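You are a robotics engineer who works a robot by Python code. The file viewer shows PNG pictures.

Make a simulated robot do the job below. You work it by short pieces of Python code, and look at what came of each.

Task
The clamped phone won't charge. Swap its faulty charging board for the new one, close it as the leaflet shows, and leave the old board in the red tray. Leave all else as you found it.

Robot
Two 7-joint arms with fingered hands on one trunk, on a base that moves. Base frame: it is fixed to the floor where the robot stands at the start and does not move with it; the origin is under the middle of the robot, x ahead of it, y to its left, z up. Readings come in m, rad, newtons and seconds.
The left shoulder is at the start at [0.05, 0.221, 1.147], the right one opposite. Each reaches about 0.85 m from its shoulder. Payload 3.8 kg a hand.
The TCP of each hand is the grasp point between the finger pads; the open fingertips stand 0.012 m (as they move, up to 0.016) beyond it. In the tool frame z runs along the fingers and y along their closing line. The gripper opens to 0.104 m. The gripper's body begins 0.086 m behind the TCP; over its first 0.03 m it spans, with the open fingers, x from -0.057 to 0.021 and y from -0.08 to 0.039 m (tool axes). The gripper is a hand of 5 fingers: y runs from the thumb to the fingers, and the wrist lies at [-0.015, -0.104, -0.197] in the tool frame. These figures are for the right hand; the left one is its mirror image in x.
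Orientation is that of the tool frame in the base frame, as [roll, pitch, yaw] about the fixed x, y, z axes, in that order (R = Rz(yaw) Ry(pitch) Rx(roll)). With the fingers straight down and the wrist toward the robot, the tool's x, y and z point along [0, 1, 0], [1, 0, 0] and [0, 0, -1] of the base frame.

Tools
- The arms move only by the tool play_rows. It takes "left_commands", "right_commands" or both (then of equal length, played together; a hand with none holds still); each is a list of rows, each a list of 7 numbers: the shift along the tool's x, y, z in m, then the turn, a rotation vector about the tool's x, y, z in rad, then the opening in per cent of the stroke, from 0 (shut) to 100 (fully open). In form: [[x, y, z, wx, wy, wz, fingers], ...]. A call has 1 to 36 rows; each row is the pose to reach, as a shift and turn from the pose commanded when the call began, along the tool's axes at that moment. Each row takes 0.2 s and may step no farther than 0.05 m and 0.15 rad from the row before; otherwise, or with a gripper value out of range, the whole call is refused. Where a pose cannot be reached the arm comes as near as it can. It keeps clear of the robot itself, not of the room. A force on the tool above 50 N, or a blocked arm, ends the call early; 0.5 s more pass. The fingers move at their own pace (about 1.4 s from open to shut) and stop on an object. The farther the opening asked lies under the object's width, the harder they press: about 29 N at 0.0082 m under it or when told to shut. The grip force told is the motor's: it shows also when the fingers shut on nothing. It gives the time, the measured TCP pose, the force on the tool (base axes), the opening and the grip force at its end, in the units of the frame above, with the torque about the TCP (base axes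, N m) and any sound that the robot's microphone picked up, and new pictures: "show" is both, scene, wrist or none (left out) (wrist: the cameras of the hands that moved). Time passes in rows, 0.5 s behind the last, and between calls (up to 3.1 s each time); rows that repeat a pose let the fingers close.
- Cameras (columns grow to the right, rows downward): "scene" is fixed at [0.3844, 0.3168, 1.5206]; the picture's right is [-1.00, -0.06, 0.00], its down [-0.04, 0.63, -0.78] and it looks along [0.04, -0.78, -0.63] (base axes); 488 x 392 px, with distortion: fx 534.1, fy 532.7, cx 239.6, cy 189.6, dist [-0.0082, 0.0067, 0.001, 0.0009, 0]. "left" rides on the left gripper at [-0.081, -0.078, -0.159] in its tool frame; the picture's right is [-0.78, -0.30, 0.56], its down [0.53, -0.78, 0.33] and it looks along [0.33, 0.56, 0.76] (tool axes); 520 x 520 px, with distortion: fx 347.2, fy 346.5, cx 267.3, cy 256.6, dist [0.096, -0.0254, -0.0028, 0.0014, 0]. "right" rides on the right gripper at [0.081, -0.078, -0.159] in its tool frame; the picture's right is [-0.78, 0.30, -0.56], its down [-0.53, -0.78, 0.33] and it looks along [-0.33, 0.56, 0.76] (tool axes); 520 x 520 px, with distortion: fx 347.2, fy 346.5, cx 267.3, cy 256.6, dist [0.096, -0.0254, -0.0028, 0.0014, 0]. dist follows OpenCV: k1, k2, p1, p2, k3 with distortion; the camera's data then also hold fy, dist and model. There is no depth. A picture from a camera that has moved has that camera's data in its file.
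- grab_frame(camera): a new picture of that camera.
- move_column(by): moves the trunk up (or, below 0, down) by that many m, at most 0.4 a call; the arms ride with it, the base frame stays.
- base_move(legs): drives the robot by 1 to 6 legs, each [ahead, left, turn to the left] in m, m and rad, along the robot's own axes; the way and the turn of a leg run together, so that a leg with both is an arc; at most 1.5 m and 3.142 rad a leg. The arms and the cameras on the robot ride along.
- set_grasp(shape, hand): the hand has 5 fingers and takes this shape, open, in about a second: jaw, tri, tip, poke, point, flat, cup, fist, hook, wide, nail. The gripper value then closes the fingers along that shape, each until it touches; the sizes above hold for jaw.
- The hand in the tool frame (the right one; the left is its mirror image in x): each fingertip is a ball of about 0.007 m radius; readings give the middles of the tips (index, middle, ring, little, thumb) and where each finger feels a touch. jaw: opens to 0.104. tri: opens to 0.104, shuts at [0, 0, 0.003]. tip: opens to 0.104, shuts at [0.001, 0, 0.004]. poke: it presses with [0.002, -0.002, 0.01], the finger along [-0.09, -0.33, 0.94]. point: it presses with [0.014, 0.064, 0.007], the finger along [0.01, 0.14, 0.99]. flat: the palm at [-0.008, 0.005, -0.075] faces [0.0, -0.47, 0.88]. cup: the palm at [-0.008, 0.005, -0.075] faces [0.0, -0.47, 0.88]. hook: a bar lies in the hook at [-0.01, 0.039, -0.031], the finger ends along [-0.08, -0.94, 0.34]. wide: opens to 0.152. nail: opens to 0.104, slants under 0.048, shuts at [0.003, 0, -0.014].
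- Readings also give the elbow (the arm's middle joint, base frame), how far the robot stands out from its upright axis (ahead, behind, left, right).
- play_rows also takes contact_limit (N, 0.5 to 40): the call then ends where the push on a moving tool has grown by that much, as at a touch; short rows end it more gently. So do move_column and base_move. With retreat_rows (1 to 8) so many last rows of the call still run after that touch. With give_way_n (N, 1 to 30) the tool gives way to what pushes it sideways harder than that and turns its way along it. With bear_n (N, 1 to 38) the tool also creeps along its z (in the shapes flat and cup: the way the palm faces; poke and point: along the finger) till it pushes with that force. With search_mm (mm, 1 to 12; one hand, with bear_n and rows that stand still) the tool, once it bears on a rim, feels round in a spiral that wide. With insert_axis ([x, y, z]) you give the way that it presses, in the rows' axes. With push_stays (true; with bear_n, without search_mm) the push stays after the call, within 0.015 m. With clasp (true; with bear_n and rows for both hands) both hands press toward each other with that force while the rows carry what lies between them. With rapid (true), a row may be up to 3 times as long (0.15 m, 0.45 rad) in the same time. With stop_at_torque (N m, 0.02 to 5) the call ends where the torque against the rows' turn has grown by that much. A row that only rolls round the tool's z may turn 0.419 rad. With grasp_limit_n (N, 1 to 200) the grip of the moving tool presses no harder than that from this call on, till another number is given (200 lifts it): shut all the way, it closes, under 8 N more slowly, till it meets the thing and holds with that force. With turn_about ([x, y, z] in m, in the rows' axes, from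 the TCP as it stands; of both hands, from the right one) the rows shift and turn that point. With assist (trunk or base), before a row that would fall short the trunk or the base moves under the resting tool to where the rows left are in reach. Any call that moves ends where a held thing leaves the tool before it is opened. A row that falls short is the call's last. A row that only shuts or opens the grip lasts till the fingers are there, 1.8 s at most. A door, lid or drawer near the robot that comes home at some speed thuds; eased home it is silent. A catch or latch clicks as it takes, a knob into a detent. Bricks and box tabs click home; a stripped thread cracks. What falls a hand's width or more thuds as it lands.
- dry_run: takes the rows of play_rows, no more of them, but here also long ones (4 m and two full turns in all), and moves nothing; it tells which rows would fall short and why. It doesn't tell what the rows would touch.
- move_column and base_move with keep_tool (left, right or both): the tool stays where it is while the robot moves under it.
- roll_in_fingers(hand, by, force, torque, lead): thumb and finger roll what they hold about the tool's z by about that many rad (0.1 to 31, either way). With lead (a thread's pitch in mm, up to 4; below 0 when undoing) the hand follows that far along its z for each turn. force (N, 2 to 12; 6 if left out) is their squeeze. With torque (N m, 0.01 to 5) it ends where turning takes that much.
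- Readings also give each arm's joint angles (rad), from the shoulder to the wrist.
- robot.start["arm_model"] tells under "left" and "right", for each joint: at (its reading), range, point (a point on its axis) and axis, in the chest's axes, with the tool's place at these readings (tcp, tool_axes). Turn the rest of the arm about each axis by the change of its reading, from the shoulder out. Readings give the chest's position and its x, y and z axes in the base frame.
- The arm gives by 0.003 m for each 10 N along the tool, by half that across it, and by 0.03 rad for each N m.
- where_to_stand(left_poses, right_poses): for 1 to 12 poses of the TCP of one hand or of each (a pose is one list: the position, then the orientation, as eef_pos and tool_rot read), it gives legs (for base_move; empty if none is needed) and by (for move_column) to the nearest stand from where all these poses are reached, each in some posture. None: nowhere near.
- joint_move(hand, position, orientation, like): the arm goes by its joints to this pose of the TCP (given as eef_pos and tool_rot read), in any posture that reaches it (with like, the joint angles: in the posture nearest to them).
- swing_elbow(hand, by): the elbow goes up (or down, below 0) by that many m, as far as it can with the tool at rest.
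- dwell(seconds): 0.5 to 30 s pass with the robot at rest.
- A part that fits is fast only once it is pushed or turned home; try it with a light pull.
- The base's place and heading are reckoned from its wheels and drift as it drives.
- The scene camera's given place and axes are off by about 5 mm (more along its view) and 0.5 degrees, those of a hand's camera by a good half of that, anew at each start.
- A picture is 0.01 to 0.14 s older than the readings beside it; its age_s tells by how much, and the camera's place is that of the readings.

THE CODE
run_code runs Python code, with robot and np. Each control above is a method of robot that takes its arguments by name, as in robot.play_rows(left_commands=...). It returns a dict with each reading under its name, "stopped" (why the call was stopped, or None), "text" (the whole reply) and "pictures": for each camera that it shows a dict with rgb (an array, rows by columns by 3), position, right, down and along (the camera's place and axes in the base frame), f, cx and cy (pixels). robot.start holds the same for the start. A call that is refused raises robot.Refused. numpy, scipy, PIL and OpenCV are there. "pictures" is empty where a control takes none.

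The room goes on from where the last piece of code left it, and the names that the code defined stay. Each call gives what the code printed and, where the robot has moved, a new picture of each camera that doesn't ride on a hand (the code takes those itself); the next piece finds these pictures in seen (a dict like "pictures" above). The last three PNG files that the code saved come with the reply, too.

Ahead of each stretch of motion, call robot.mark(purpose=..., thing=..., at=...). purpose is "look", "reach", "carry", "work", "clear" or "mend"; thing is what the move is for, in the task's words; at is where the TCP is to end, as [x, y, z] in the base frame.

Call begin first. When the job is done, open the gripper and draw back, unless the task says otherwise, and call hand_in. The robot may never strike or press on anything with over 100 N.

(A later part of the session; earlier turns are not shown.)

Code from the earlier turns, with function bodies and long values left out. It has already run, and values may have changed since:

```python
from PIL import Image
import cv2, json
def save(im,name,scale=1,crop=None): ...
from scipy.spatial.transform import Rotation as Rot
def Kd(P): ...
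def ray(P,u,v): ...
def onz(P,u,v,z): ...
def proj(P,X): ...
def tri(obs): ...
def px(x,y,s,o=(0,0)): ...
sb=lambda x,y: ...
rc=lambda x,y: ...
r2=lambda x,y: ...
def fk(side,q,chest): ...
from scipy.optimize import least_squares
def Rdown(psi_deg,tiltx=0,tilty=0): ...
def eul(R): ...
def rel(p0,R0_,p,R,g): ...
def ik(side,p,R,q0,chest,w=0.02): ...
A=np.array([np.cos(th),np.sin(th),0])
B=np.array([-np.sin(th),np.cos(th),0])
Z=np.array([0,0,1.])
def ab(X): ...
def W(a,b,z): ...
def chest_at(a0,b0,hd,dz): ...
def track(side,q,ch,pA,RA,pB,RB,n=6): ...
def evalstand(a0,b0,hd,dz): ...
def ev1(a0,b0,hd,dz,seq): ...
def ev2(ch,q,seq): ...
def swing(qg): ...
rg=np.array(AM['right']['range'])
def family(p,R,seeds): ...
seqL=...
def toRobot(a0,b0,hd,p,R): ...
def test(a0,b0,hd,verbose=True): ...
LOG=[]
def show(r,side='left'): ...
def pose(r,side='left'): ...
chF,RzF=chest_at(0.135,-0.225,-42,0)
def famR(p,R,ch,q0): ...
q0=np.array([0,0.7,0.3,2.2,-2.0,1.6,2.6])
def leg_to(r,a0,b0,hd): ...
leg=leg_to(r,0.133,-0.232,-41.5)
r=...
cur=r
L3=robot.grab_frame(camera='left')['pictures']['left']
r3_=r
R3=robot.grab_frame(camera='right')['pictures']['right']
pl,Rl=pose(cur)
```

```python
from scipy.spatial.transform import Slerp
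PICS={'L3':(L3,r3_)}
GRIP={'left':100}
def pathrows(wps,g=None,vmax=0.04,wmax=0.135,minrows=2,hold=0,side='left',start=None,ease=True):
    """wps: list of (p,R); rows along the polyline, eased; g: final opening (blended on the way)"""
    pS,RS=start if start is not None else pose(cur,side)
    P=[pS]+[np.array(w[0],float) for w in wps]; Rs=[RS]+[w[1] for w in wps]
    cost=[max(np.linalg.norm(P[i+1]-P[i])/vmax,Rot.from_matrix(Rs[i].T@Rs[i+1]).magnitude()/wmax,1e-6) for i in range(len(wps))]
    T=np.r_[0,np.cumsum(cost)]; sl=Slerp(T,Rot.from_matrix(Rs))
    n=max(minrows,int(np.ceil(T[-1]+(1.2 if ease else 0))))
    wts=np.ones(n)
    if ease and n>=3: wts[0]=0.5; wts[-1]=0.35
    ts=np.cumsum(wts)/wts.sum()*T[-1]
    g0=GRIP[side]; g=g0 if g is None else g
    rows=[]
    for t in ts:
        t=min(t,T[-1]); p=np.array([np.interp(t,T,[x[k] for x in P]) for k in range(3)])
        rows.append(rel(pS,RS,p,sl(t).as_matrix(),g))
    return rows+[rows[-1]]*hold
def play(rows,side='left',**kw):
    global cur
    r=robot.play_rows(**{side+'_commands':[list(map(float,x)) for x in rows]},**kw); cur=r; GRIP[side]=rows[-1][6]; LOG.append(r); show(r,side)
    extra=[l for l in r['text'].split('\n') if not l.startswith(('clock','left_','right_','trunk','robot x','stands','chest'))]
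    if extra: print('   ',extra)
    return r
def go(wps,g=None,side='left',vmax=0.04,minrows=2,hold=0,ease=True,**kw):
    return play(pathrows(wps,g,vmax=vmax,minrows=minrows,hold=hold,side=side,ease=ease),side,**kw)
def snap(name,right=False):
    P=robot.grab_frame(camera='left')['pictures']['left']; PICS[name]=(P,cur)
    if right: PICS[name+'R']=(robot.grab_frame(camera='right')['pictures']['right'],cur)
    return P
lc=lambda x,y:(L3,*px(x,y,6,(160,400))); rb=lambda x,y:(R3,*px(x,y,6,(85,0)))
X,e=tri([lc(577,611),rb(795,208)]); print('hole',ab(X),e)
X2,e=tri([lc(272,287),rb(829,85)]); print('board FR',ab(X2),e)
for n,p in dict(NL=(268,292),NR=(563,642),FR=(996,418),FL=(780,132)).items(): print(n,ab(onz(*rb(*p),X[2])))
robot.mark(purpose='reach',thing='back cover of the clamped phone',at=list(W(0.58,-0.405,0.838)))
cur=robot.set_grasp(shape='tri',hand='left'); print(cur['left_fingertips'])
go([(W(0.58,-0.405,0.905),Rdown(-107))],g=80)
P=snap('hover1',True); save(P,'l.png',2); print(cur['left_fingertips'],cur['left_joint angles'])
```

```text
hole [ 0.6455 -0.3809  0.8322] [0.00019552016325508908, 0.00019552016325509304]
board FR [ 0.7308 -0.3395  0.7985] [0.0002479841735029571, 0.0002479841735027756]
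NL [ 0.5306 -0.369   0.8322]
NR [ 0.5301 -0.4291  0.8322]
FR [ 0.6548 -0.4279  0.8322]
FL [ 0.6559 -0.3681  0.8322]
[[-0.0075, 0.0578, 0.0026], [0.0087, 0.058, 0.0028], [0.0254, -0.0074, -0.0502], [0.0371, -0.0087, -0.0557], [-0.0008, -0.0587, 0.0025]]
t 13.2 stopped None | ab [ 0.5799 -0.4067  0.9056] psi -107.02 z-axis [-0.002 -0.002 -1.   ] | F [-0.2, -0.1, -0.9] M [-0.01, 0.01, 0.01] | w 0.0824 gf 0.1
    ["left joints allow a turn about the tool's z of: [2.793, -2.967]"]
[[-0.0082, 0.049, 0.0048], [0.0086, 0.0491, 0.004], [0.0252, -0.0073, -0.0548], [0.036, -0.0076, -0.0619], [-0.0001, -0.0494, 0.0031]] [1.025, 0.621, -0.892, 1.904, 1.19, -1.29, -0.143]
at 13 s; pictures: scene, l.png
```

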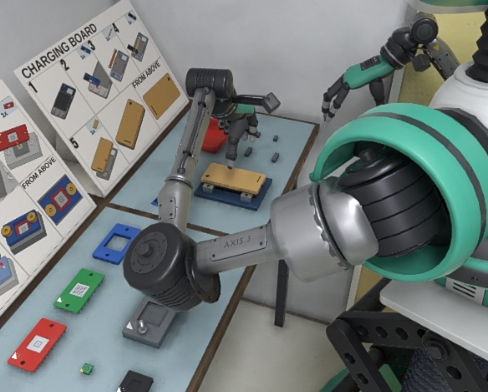

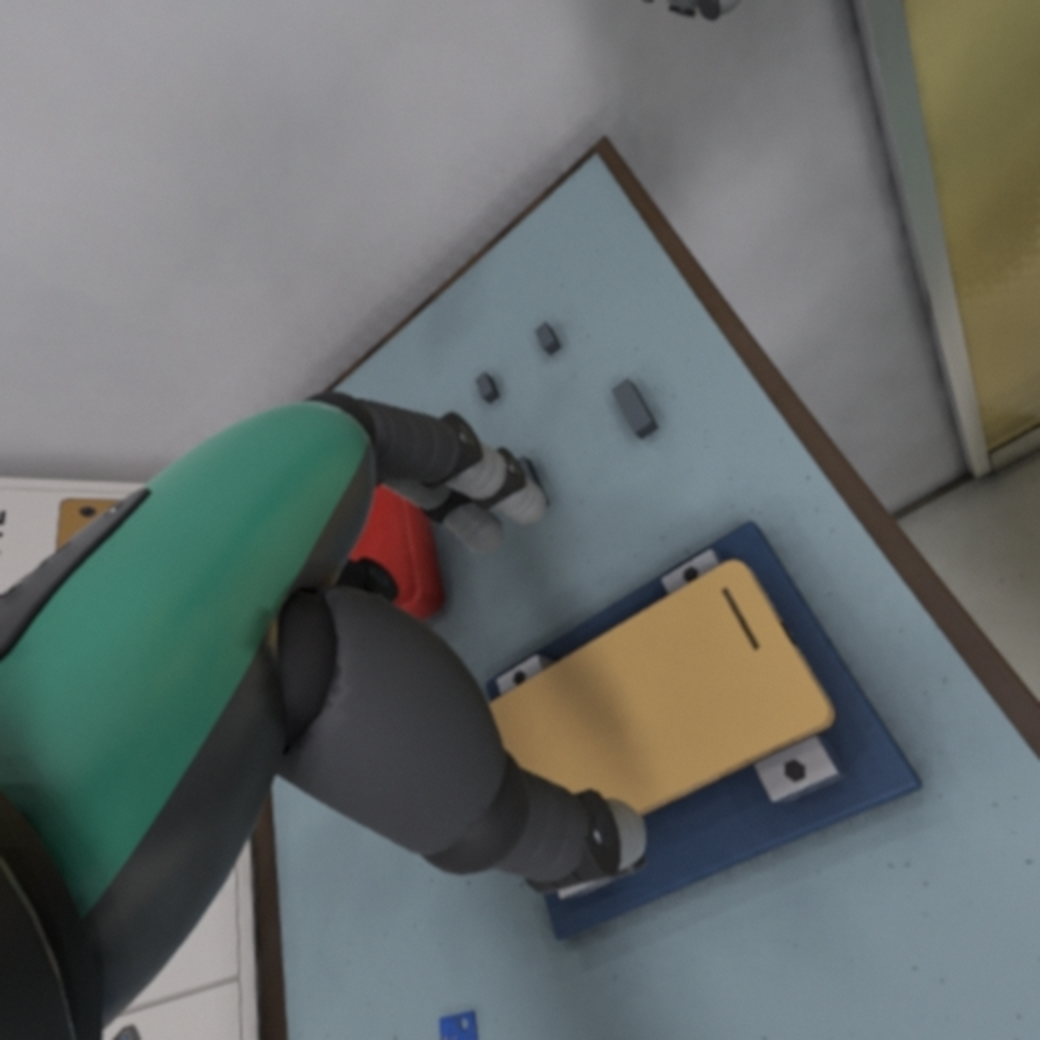

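```python
from PIL import ImageDraw
def rect(P,z,ar,br,res=0.0002,grid=0.01,gain=1.0,gamma=1.0):
    aa=np.arange(ar[1],ar[0],-res); bb=np.arange(br[1],br[0],-res)
    Aa,Bb=np.meshgrid(aa,bb,indexing='ij')
    X=Aa.reshape(-1,1)*A+Bb.reshape(-1,1)*B+z*Z
    uv=projf(P,X).reshape(len(aa),len(bb),2).astype(np.float32)
    im=cv2.remap(np.asarray(P['rgb']),uv[...,0],uv[...,1],cv2.INTER_CUBIC)
    im=(255*np.clip(im/255.*gain,0,1)**gamma).astype(np.uint8)
    I=Image.fromarray(im); D=ImageDraw.Draw(I)
    if grid:
        for a in np.arange(np.ceil(ar[0]/grid)*grid,ar[1],grid):
            y=(ar[1]-a)/res; D.text((2,y-5),'%.3f'%a,fill=(255,255,0))
            for b in np.arange(np.ceil(br[0]/grid)*grid,br[1],grid):
                x=(br[1]-b)/res; D.line([x-3,y,x+3,y],fill=(255,0,255)); D.line([x,y-3,x,y+3],fill=(255,0,255))
        for b in np.arange(np.ceil(br[0]/grid)*grid,br[1],grid):
            D.text(((br[1]-b)/res-15,2),'%.3f'%b,fill=(255,255,0))
    return I
def projf(P,X):
    X=np.atleast_2d(X); R=np.array([P['right'],P['down'],P['along']],float); c=(X-P['position'])@R.T
    x=c[:,0]/c[:,2]; y=c[:,1]/c[:,2]; k1,k2,p1,p2,k3=P['dist']; r2=x*x+y*y; f=1+k1*r2+k2*r2*r2+k3*r2**3
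    return np.c_[P['f']*(x*f+2*p1*x*y+p2*(r2+2*x*x))+P['cx'],P['fy']*(y*f+p1*(r2+2*y*y)+2*p2*x*y)+P['cy']]
def side_by(ims,name):
    Wd=sum(i.width for i in ims)+4*(len(ims)-1); H=max(i.height for i in ims); O=Image.new('RGB',(Wd,H)); x=0
    for i in ims: O.paste(i,(x,0)); x+=i.width+4
    O.save(name)
H1=PICS['hover1'][0]
side_by([rect(P,0.832,(0.50,0.68),(-0.46,-0.34),0.00025) for P in (H1,R3,L3)],'a.png')
P2=robot.grab_frame(camera='left')['pictures']['left']
print(np.abs(P2['rgb'].astype(int)-H1['rgb']).mean(),P2['position'],H1['position'],repr(P2['right'][0]))
save(PICS['hover1R'][0],'b.png',2)
```

```text
1.114840976331361 [ 0.3837 -0.4583  1.0649] [ 0.3837 -0.4583  1.0649] np.float64(-0.6565)
at 13 s; pictures: a.png, b.png
```

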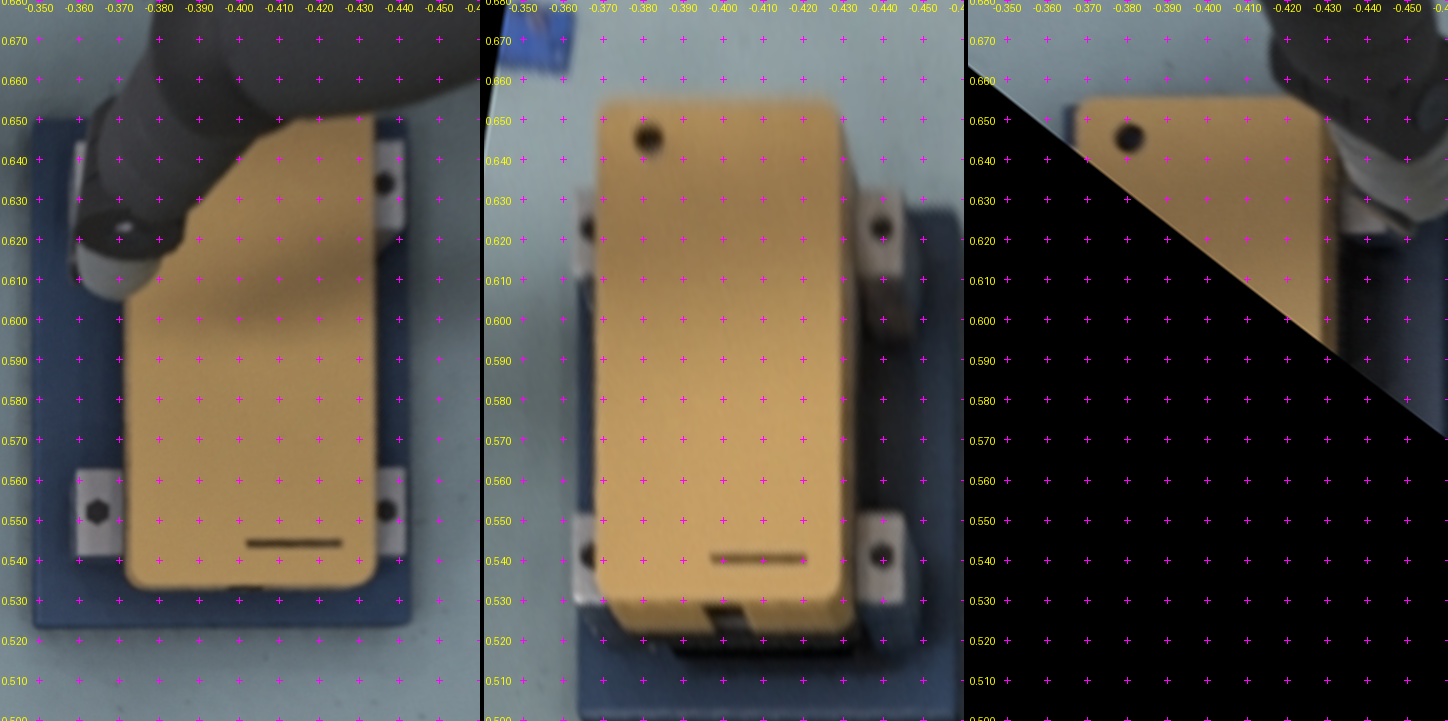

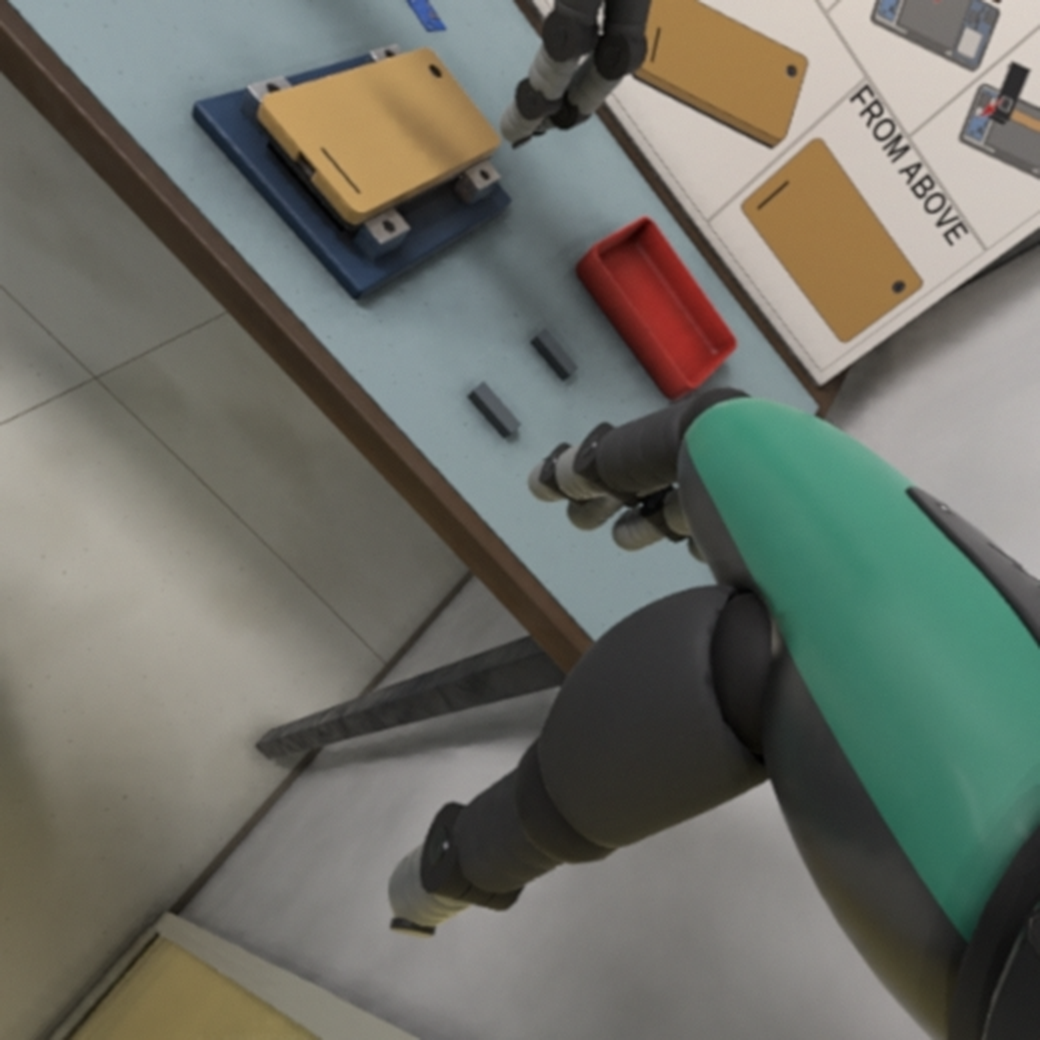

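```python
def zoom(P,c,half=30,s=10,gain=1.0,gamma=1.0,marks=None,tick=10):
    im=np.asarray(P['rgb'] if isinstance(P,dict) else P)
    hx,hy=(half,half) if np.isscalar(half) else half
    x0=int(round(c[0]-hx)); y0=int(round(c[1]-hy))
    xs=x0+np.arange(2*hx*s)/s; ys=y0+np.arange(2*hy*s)/s
    mx,my=np.meshgrid(xs,ys)
    o=cv2.remap(im.astype(np.float32),mx.astype(np.float32),my.astype(np.float32),cv2.INTER_CUBIC)
    I=Image.fromarray((255*np.clip(o/255.*gain,0,1)**gamma).astype(np.uint8)); D=ImageDraw.Draw(I)
    for x in range(x0,x0+2*hx):
        if x%tick==0:
            D.text(((x-x0)*s+2,2),str(x),fill=(255,255,0))
            for y in range(y0,y0+2*hy):
                if y%tick==0: D.ellipse([(x-x0)*s-1,(y-y0)*s-1,(x-x0)*s+1,(y-y0)*s+1],fill=(255,0,255))
    for y in range(y0,y0+2*hy):
        if y%tick==0: D.text((2,(y-y0)*s+2),str(y),fill=(255,255,0))
    if marks is not None:
        for m in marks:
            m=np.array(m)
            if m.ndim==1:
                u,v=(m[0]-x0)*s,(m[1]-y0)*s; D.line([u-5,v,u+5,v],fill=(0,255,0)); D.line([u,v-5,u,v+5],fill=(0,255,0))
            else: D.line([tuple(((q-[x0,y0])*s)) for q in m],fill=(0,255,0))
    return I
def avg(cam='left',n=8):
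    Ps=[robot.grab_frame(camera=cam)['pictures'][cam] for _ in range(n)]
    P=dict(Ps[0]); P['rgb']=np.mean([p['rgb'] for p in Ps],0).round().astype(np.uint8); P['f32']=np.mean([p['rgb'] for p in Ps],0).astype(np.float32); return P
H1=avg(); PICS['hover1']=(H1,cur); RR=avg('right'); PICS['hover1R']=(RR,cur)
side_by([rect(P,0.799,(0.46,0.86),(-0.76,-0.26),0.001,grid=0.05) for P in (H1,RR,L3)],'a.png')
tips=np.array(cur['left_fingertips']); p,R=pose(cur)
def ball(P,c,r=0.007):
    w=c-P['position']; w/=np.linalg.norm(w); e1=np.cross(w,[0.3,0.5,0.8]); e1/=np.linalg.norm(e1); e2=np.cross(w,e1)
    t=np.linspace(0,2*np.pi,40); return projf(P,c+r*(np.outer(np.cos(t),e1)+np.outer(np.sin(t),e2)))
mk=[ball(H1,p+R@tips[i]) for i in (0,1,4)]
side_by([zoom(H1,(245,250),36,9,marks=mk),zoom(H1,(300,420),36,9,marks=mk)],'b.png')
tips=np.array(r3_['left_fingertips']); p,R=pose(r3_); mk=[ball(L3,p+R@tips[i]) for i in (0,1,2,4)]
side_by([zoom(L3,(235,245),36,9,marks=mk),zoom(L3,(305,440),36,9,marks=mk)],'c.png')
```

```text
at 13 s; pictures: a.png, b.png, c.png
```

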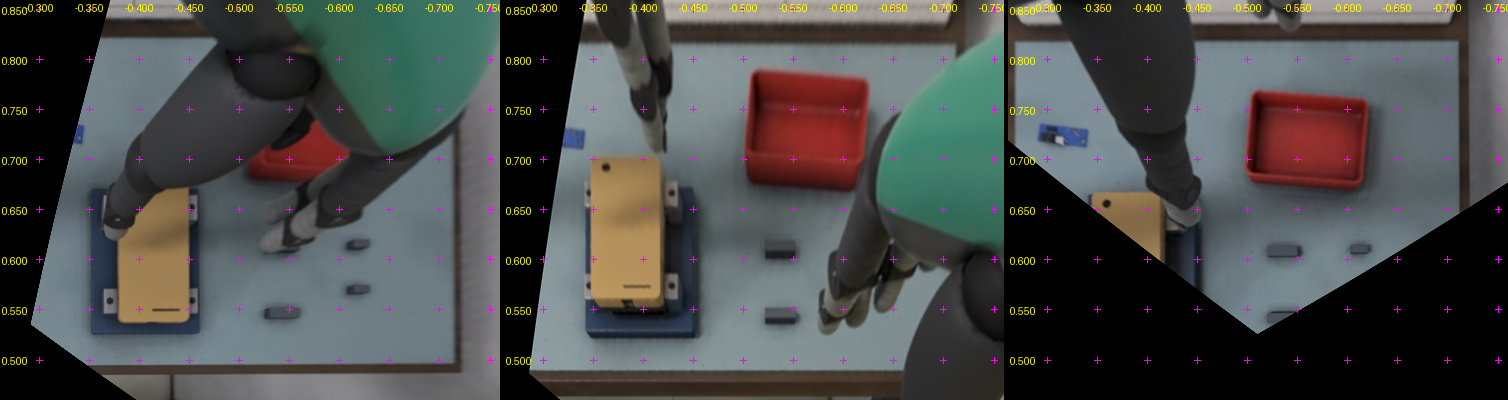

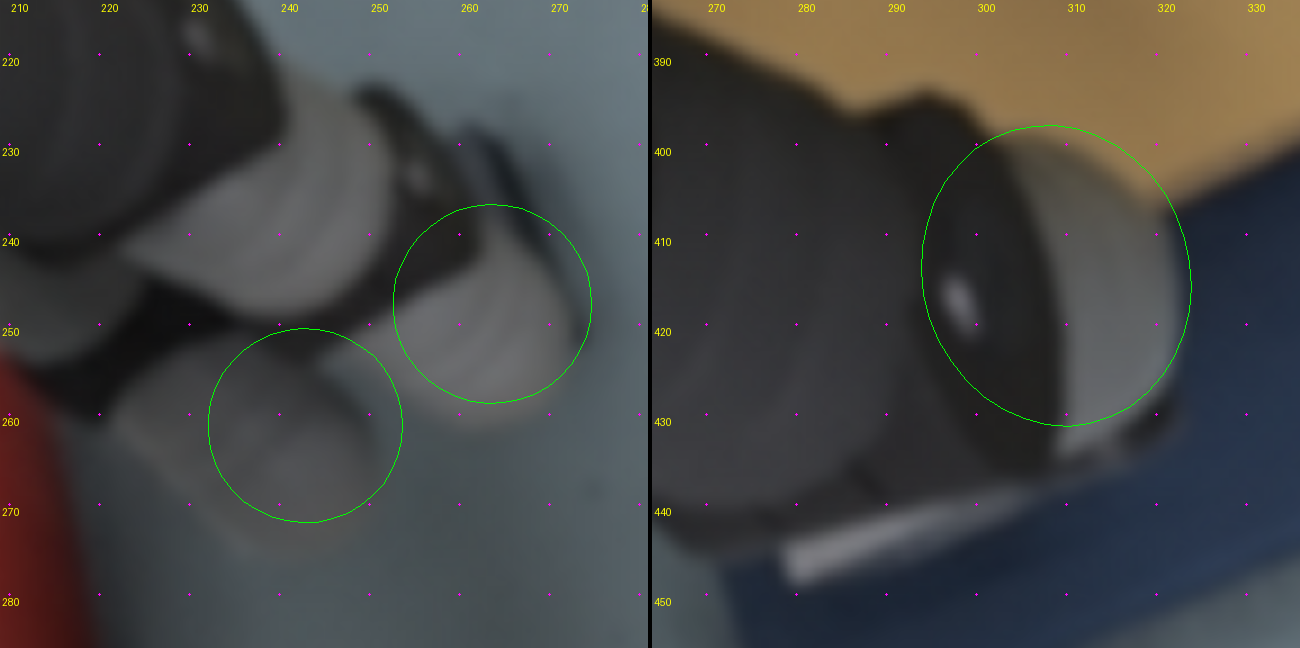

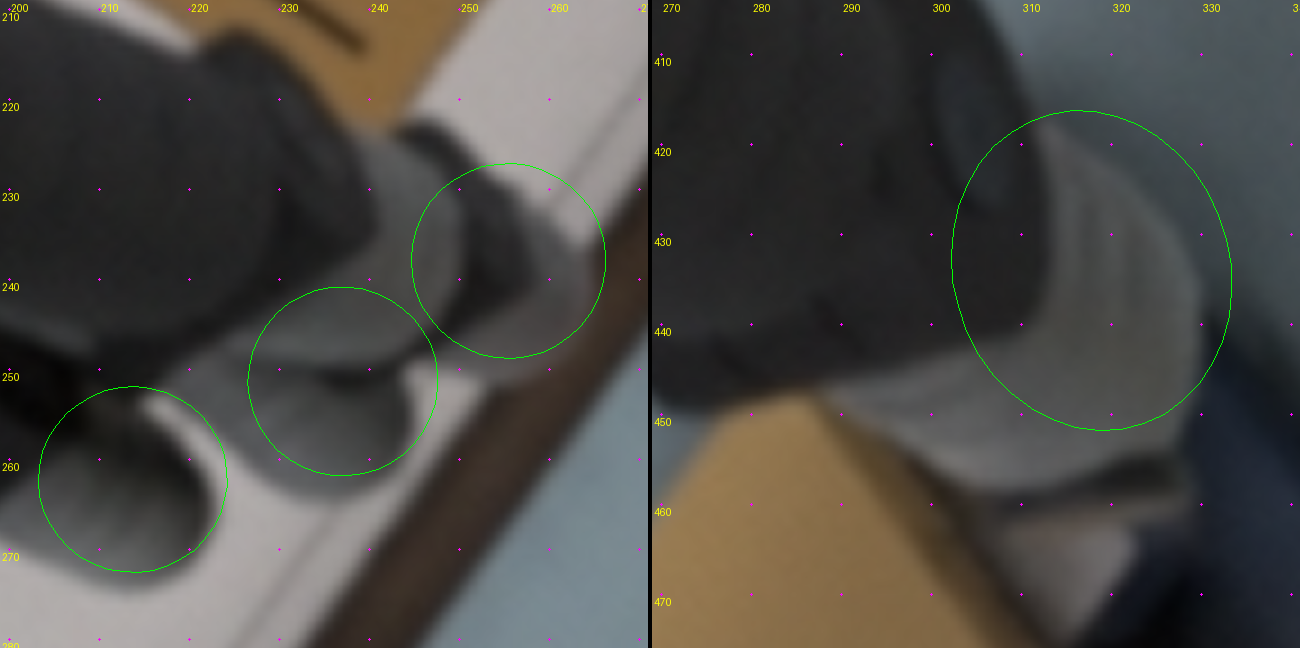

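```python
def grid_by(rows,name):
    ims=[]
    for r_ in rows:
        side_by(r_,'/tmp/_t.png'); ims.append(Image.open('/tmp/_t.png').copy())
    O=Image.new('RGB',(max(i.width for i in ims),sum(i.height+4 for i in ims))); y=0
    for i in ims: O.paste(i,(0,y)); y+=i.height+4
    O.save(name)
z_=lambda P,c:zoom(P,c,18,10,gain=1.3)
grid_by([[z_(H1,(370,309)),z_(H1,(397,385)),z_(H1,(345,287)),z_(H1,(259,339))],[z_(H1,(230,508)),z_(H1,(317,203)),z_(H1,(243,193)),z_(H1,(43,256))]],'a.png')
grid_by([[z_(RR,(170,85)),z_(RR,(194,113)),z_(RR,(242,87)),z_(RR,(217,35))],[z_(RR,(214,10)),z_(RR,(246,204)),z_(RR,(276,177)),z_(RR,(449,143))]],'b.png')
grid_by([[z_(L3,(256,502)),z_(L3,(204,461)),z_(L3,(423,385)),z_(L3,(482,306))],[z_(L3,(269,104)),z_(L3,(230,208)),z_(L3,(505,470)),z_(L3,(354,133))]],'c.png')
```

```text
at 13 s; pictures: b.png, _t.png, c.png
```

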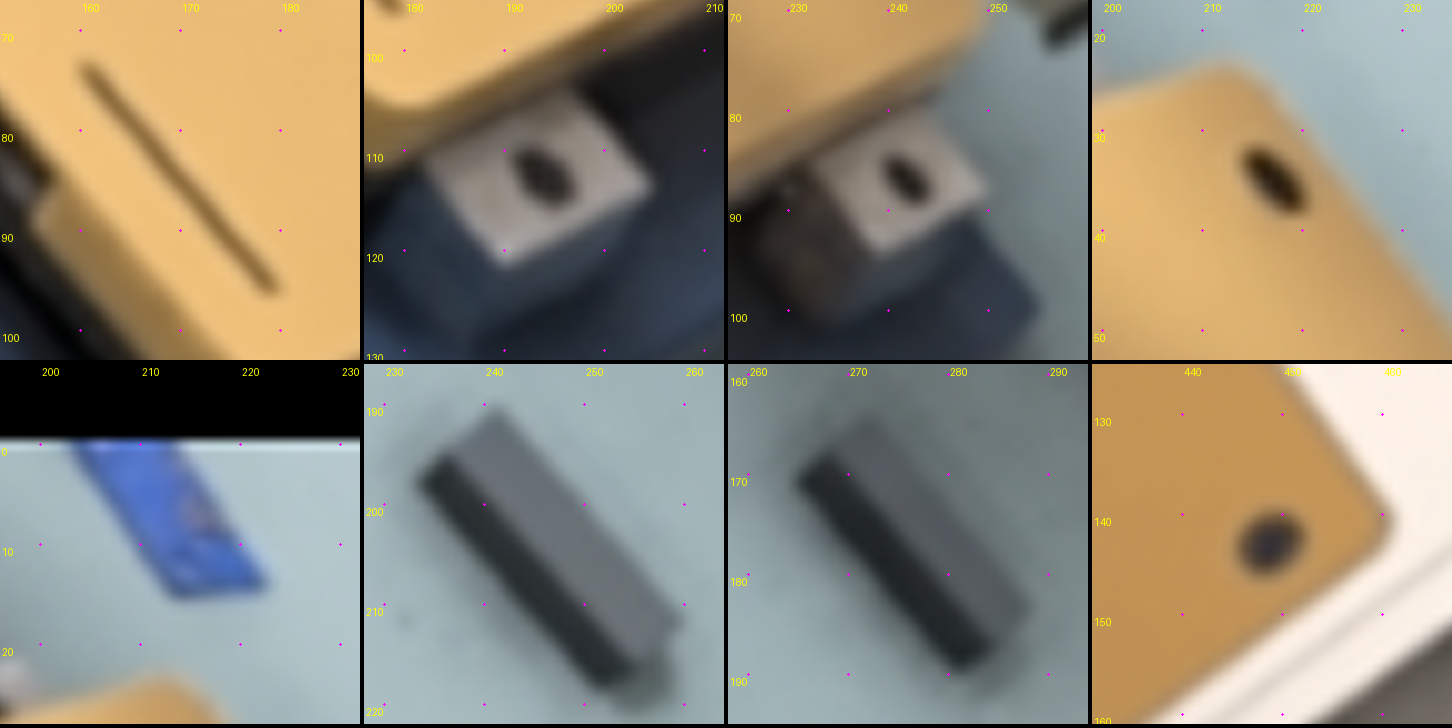

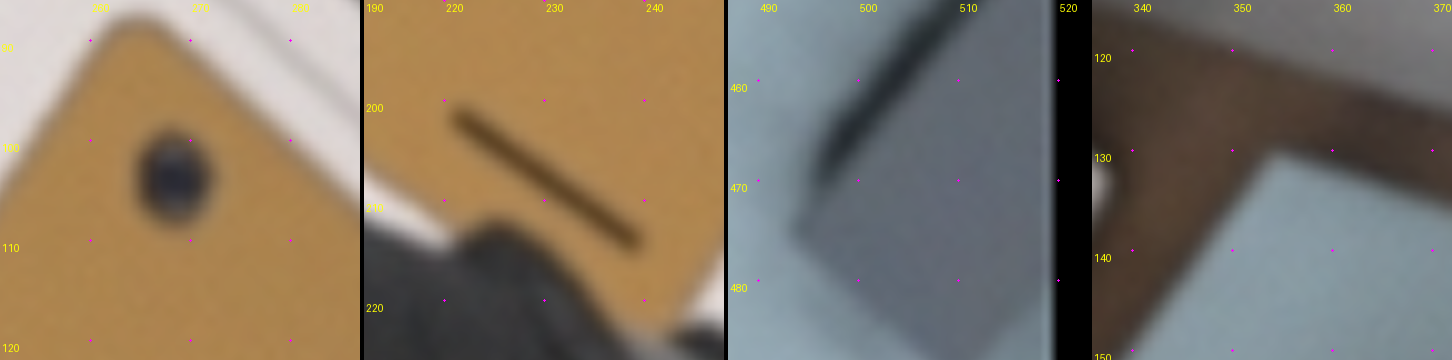

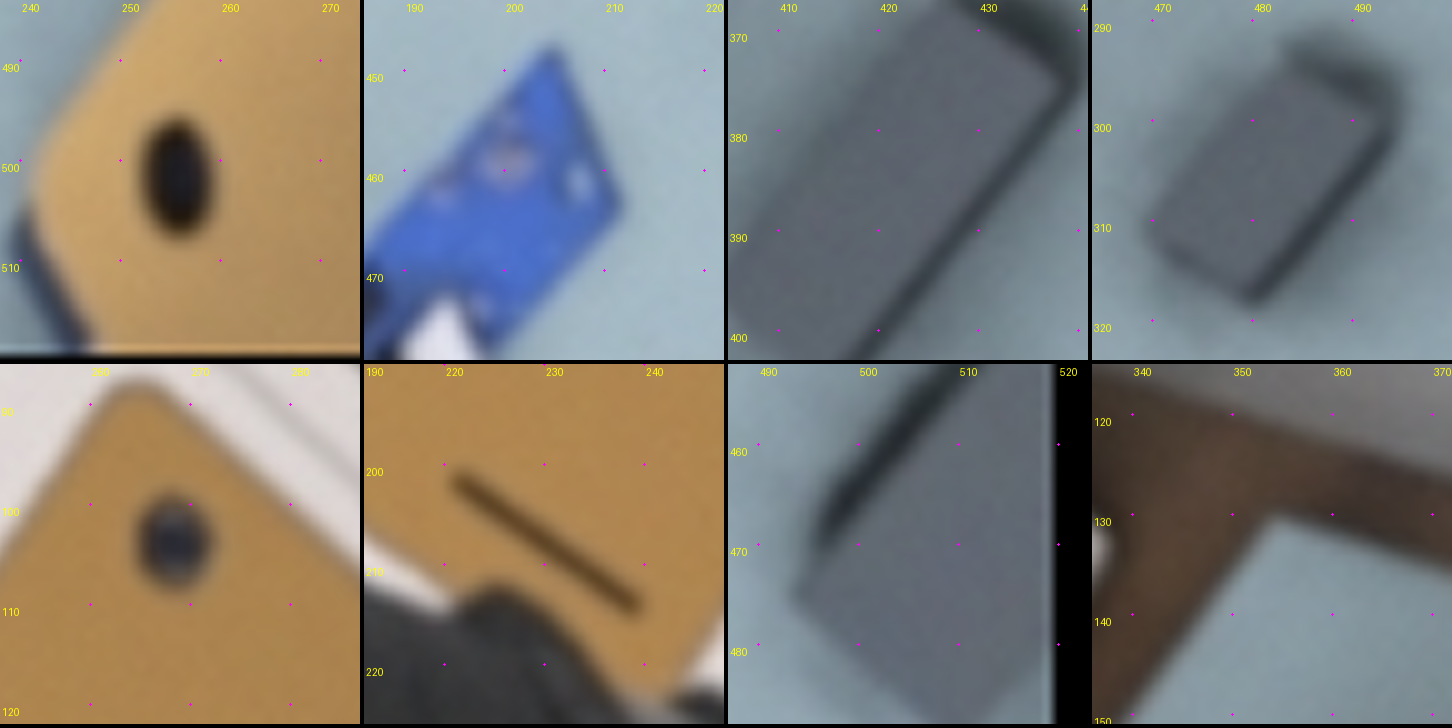

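```python
def hcat(ims):
    Wd=sum(i.width for i in ims)+4*(len(ims)-1); H=max(i.height for i in ims); O=Image.new('RGB',(Wd,H)); x=0
    for i in ims: O.paste(i,(x,0)); x+=i.width+4
    return O
def grid_by(rows,name):
    ims=[hcat(r_) for r_ in rows]
    O=Image.new('RGB',(max(i.width for i in ims),sum(i.height+4 for i in ims))); y=0
    for i in ims: O.paste(i,(0,y)); y+=i.height+4
    O.save(name)
grid_by([[z_(H1,(370,309)),z_(H1,(397,385)),z_(H1,(345,287)),z_(H1,(259,339))],[z_(H1,(230,508)),z_(H1,(317,203)),z_(H1,(243,193)),z_(H1,(43,256))],[z_(RR,(386,97)),z_(RR,(136,44)),z_(RR,(193,26)),z_(L3,(412,395))]],'a.png')
```

```text
at 13 s; pictures: a.png
```

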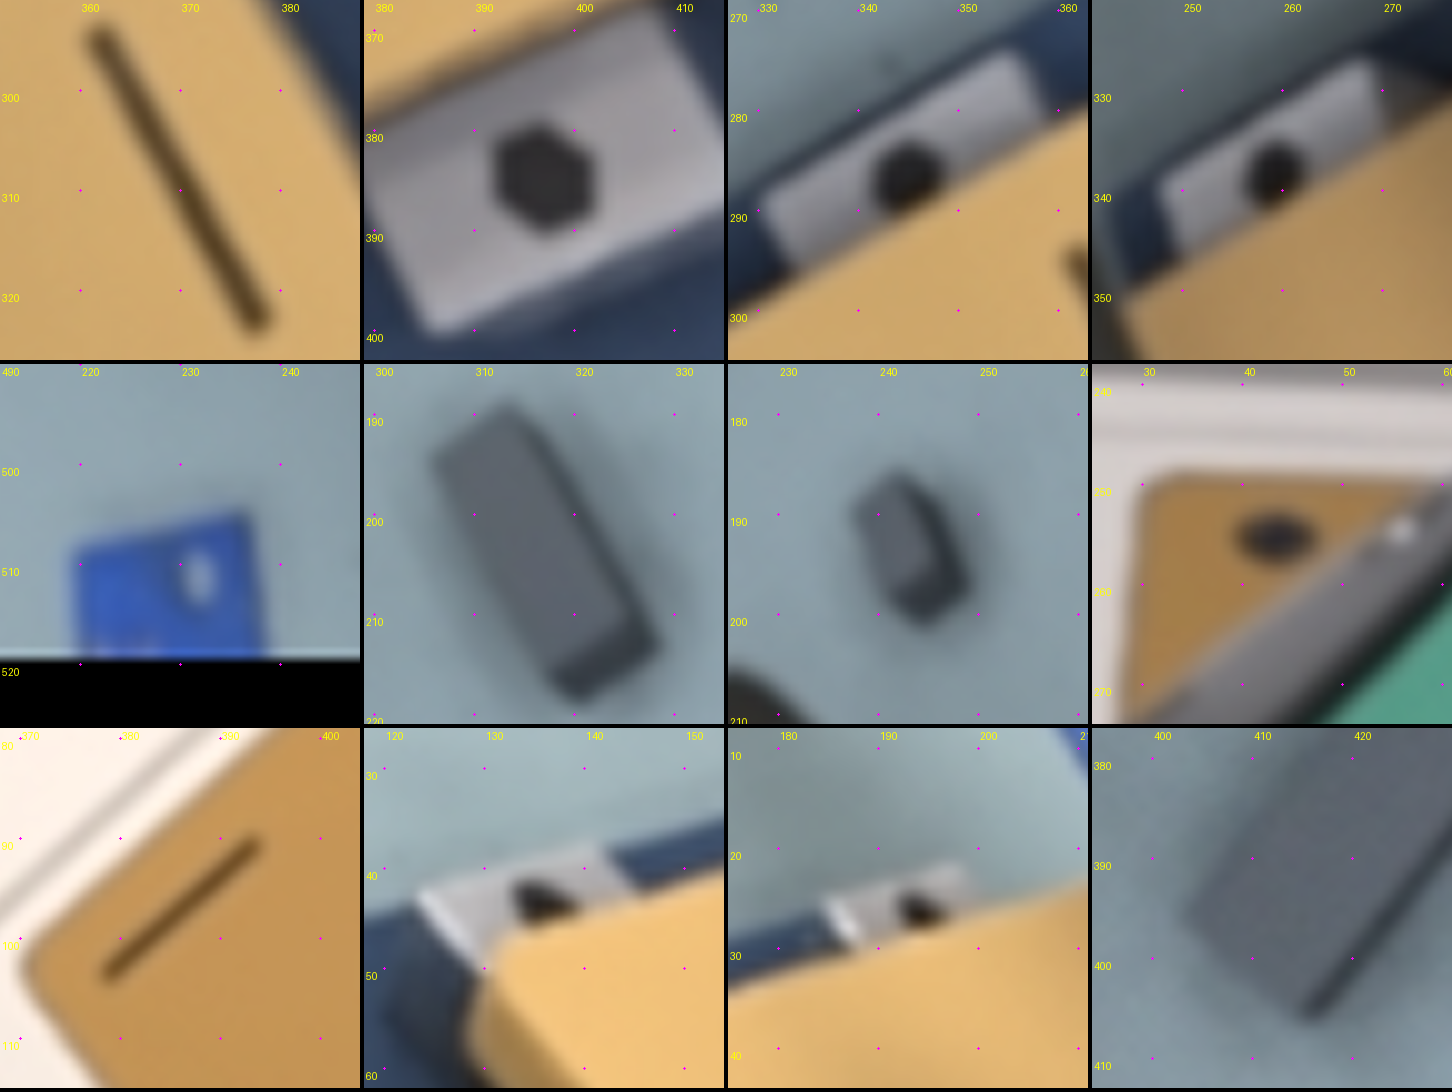

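```python
OBS={}  # view -> {landmark:(u,v)}
OBS['hover1']=dict(slotR=(361.8,294.0),slotL=(378.0,324.2),sNL=(397.1,384.9),sNR=(345.1,286.9),sFR=(259.4,338.7),nbHoleR=(231.9,511.4),nbFR=(219.1,508.3),nbNR=(236.9,504.4),
   r1FR=(305.6,194.6),r1NR=(313.3,188.9),r1NL=(325.6,211.1),r1FL=(317.4,216.1),r3=(241.5,191.6),lfHole=(43.5,255.5))
OBS['hover1R']=dict(slotL=(160.3,73.3),slotR=(179.6,96.4),sNR=(194.1,112.9),sFR=(241.9,87.0),hole=(217.3,35.1),nbFR=(223.2,14.3),nbNR=(213.3,15.4),
   r1FL=(241.3,190.2),r1NL=(236.6,195.1),r1NR=(255.2,216.4),r1FR=(260.2,211.8),r2FL=(272.2,163.8),r2NL=(268,167.8),r2NR=(284.7,187.4),lfHole=(449,143),lfSlot=(386.1,97.2),sNL=(135.9,43.7))
OBS['L3']=dict(hole=(255.7,501.9),nbFR=(204.9,447.2),nbNR=(212.2,463.8),nbHoleR=(207.6,461.1),r2NR=(438.7,375.5),r2FL=(403.0,395.7),r2NL=(414.3,405.0),r3=(481.4,305.7),lfHole=(268.4,103.8),lfSlot=(230.2,208.1),r1FL=(493.0,475.1))
TIPOBS=[(np.array(PICS['hover1'][1]['left_fingertips'][i]),uv) for i,uv in ((0,(261.8,250.5)),(1,(240,264.5)),(4,(306.8,417.8)))]+[(np.array(r3_['left_fingertips'][i]),uv) for i,uv in ((0,(253.7,240.7)),(1,(234.5,254.3)),(2,(211.8,264.2)),(4,(314.5,438.5)))]
# nominal camera in tool frame
def camtool(P,r):
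    p,R=pose(r); return R.T@(P['position']-p), R.T@np.array([P['right'],P['down'],P['along']]).T
for k in ('L3','hover1'): print(camtool(*PICS[k]))
ct=np.mean([camtool(*PICS[k])[0] for k in ('L3','hover1')],0); CR=Rot.from_matrix([camtool(*PICS[k])[1] for k in ('L3','hover1')]).mean().as_matrix()
def mkcam(P,pos,Rm):
    Q=dict(P); Q['position']=pos; Q['right'],Q['down'],Q['along']=Rm.T; return Q
def camM(P): 
    U,_,Vt=np.linalg.svd(np.array([P['right'],P['down'],P['along']]).T); return U@Vt
HE=np.zeros(6); DV={}; LM={}
def toolcam(he=None):
    he=HE if he is None else he
    return mkcam(L3,ct+he[:3],Rot.from_rotvec(he[3:]).as_matrix()@CR)
def toolpose(name,dv=None):
    P,r=PICS[name]; R=camM(P)@CR.T; p=P['position']-R@ct
    dv=DV.get(name,np.zeros(6)) if dv is None else dv
    return p+dv[:3],Rot.from_rotvec(dv[3:]).as_matrix()@R
def cam(name,he=None,dv=None):
    P,r=PICS[name]; he=HE if he is None else he
    if name.endswith('R'):
        dv=DV.get(name,np.zeros(6)) if dv is None else dv
        return mkcam(P,P['position']+dv[:3],Rot.from_rotvec(dv[3:]).as_matrix()@camM(P))
    p,R=toolpose(name,dv)
    return mkcam(P,p+R@(ct+he[:3]),R@Rot.from_rotvec(he[3:]).as_matrix()@CR)
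def BA(extra=None,verbose=True):
    global HE
    views=list(OBS); names=sorted({k for v in views for k in OBS[v] if sum(k in OBS[w] for w in views)>=2})
    X0=[LM[k] if k in LM else tri([(cam(v),*OBS[v][k]) for v in views if k in OBS[v]])[0] for k in names]
    x0=np.r_[HE,np.concatenate([DV.get(v,np.zeros(6)) for v in views]),np.concatenate(X0)]; nv=len(views)
    idx={v:[(names.index(k),OBS[v][k]) for k in OBS[v] if k in names] for v in views}
    def f(x):
        he=x[:6]; X=x[6+6*nv:].reshape(-1,3); out=[he[:3]/0.003,he[3:]/0.005]
        for i,v in enumerate(views):
            dv=x[6+6*i:12+6*i]
            out+= [dv[:3]/0.003,dv[3:]/0.005] if v.endswith('R') else [dv[:3]/0.0003,dv[3:]/0.001]
            out.append(((projf(cam(v,he,dv),X[[j for j,_ in idx[v]]])-np.array([uv for _,uv in idx[v]]))/0.35).ravel())
        out.append(((projf(toolcam(he),np.array([t for t,_ in TIPOBS]))-np.array([uv for _,uv in TIPOBS]))/1.0).ravel())
        if extra: out.append(extra(dict(zip(names,X))))
        return np.concatenate(out)
    s=least_squares(f,x0,loss='soft_l1',f_scale=2.0,x_scale=1e-3); x=s.x; HE=x[:6]
    for i,v in enumerate(views): DV[v]=x[6+6*i:12+6*i]
    cov=np.linalg.inv(s.jac.T@s.jac); sd=np.sqrt(np.diag(cov))
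    for j,k in enumerate(names): LM[k]=x[6+6*nv+3*j:9+6*nv+3*j]
    if verbose:
        print('cost',s.cost,'n',len(s.fun)-len(x),'HE',HE,'sd',sd[:6])
        for v in views:
            e=projf(cam(v),np.array([LM[names[j]] for j,_ in idx[v]]))-np.array([uv for _,uv in idx[v]])
            print(v,'dv',DV[v],'rms %.2f'%np.sqrt((e**2).mean()),'worst',names[idx[v][np.abs(e).max(1).argmax()][0]],np.abs(e).max().round(2))
        for j,k in enumerate(names): print(k,ab(LM[k]),sd[6+6*nv+3*j:9+6*nv+3*j])
BA()
zc=(LM['slotL'][2]+LM['slotR'][2]+LM['hole'][2])/3
side_by([rect(cam(k),zc,(0.50,0.68),(-0.46,-0.34),0.00025) for k in ('hover1','hover1R','L3')],'a.png')
```

```text
(array([-0.0804, -0.0784, -0.1601]), array([[-0.7751,  0.5363,  0.3342],
       [-0.2989, -0.7772,  0.5538],
       [ 0.5567,  0.3293,  0.7626]]))
(array([-0.0807, -0.0784, -0.1593]), array([[-0.7755,  0.5349,  0.3354],
       [-0.2952, -0.7768,  0.5563],
       [ 0.5582,  0.3324,  0.7602]]))
cost 7.595487705558218 n 41 HE [-0.0019  0.0005  0.0005 -0.0021  0.0004  0.0021] sd [0.0006 0.0006 0.0007 0.0026 0.0022 0.0024]
hover1 dv [-0.      0.0001  0.0001 -0.0002 -0.0001  0.    ] rms 0.09 worst sNL 0.21
hover1R dv [ 0.0051 -0.0034 -0.0013  0.0005 -0.0013 -0.0003] rms 0.12 worst sNL 0.37
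L3 dv [ 0.     -0.     -0.0001 -0.      0.0001 -0.0001] rms 0.07 worst hole 0.19
hole [ 0.6445 -0.3859  0.8362] [0.0006 0.0005 0.001 ]
lfHole [ 0.875  -0.6751  0.8751] [0.0015 0.0014 0.0013]
lfSlot [ 0.86   -0.5602  0.8493] [0.0021 0.001  0.0017]
nbFR [ 0.7292 -0.3453  0.8029] [0.0007 0.0005 0.0012]
nbHoleR [ 0.7176 -0.3401  0.8024] [0.0007 0.0005 0.0012]
nbNR [ 0.7119 -0.3429  0.8021] [0.0006 0.0005 0.0011]
r1FL [ 0.5481 -0.5225  0.8093] [0.0005 0.0006 0.0008]
r1FR [ 0.5484 -0.5521  0.8091] [0.0006 0.0008 0.0009]
r1NL [ 0.5397 -0.5229  0.8079] [0.0006 0.0007 0.0009]
r1NR [ 0.5393 -0.5521  0.8088] [0.0006 0.0008 0.0009]
r2FL [ 0.613  -0.5226  0.8092] [0.0005 0.0006 0.001 ]
r2NL [ 0.6037 -0.5229  0.8085] [0.0005 0.0006 0.001 ]
r2NR [ 0.603  -0.5518  0.8095] [0.0005 0.0006 0.0011]
r3 [ 0.6099 -0.6119  0.8092] [0.0006 0.0007 0.0011]
sFR [ 0.6351 -0.4394  0.8266] [0.0006 0.0005 0.001 ]
sNL [ 0.5509 -0.3658  0.8277] [0.0005 0.0005 0.001 ]
sNR [ 0.5514 -0.4397  0.8267] [0.0005 0.0005 0.0009]
slotL [ 0.5415 -0.4009  0.8362] [0.0005 0.0005 0.0009]
slotR [ 0.5414 -0.4247  0.8356] [0.0005 0.0005 0.0009]
at 13 s; pictures: a.png
```

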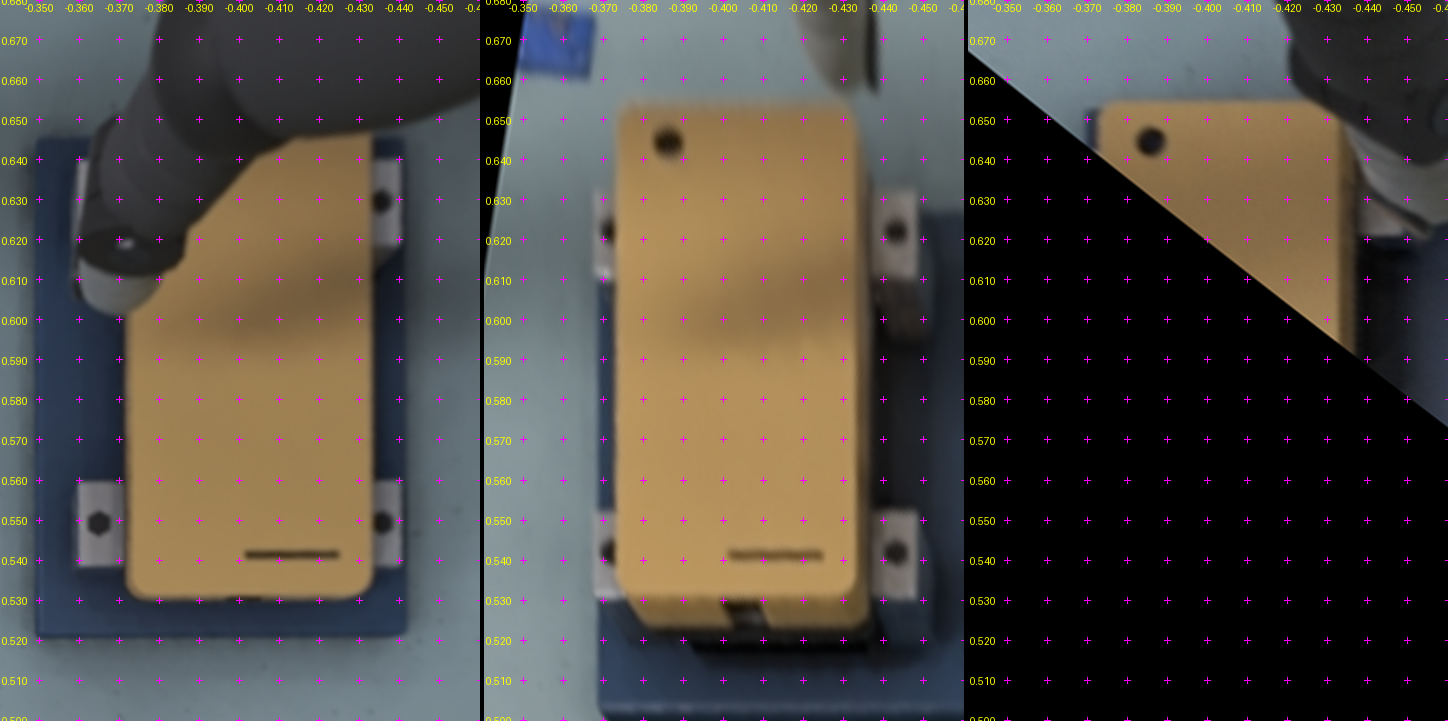

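```python
PSI=-16.8
RW=Rdown(PSI-90); RL=Rdown(PSI)
robot.mark(purpose='reach',thing='back cover of the clamped phone',at=list(W(0.593,-0.403,0.835)))
go([(W(0.593,-0.403,0.86),RW),(W(0.593,-0.403,0.835),RW)],g=74,vmax=0.025)
def snap(name,right=False,n=6):
    P=avg('left',n); PICS[name]=(P,cur)
    if right: PICS[name+'R']=(avg('right',n),cur); DV[name+'R']=DV['hover1R'].copy()
    return P
P=snap('cov_pre',True); save(P,'l.png',2); print(cur['left_fingertips']); print(camtool(P,cur)); zoom(PICS['cov_pre'+'R'][0],(190,70),(90,70),7).save('r.png')
```

```text
t 14.6 stopped None | ab [ 0.5939 -0.4022  0.8356] psi -106.96 z-axis [-0.002 -0.002 -1.   ] | F [-0.8, -0.1, 0.4] M [0.0, 0.01, 0.01] | w 0.0774 gf 0.1
    ["left joints allow a turn about the tool's z of: [2.793, -1.745]"]
[[-0.0084, 0.0445, 0.0045], [0.0084, 0.0459, 0.0044], [0.0252, -0.0073, -0.0548], [0.036, -0.0076, -0.0619], [-0.0003, -0.0464, 0.0036]]
(array([-0.0828, -0.0784, -0.1597]), array([[-0.7756,  0.5349,  0.3352],
       [-0.2953, -0.7768,  0.5561],
       [ 0.5578,  0.3323,  0.7605]]))
at 15 s; pictures: scene, l.png, r.png
```

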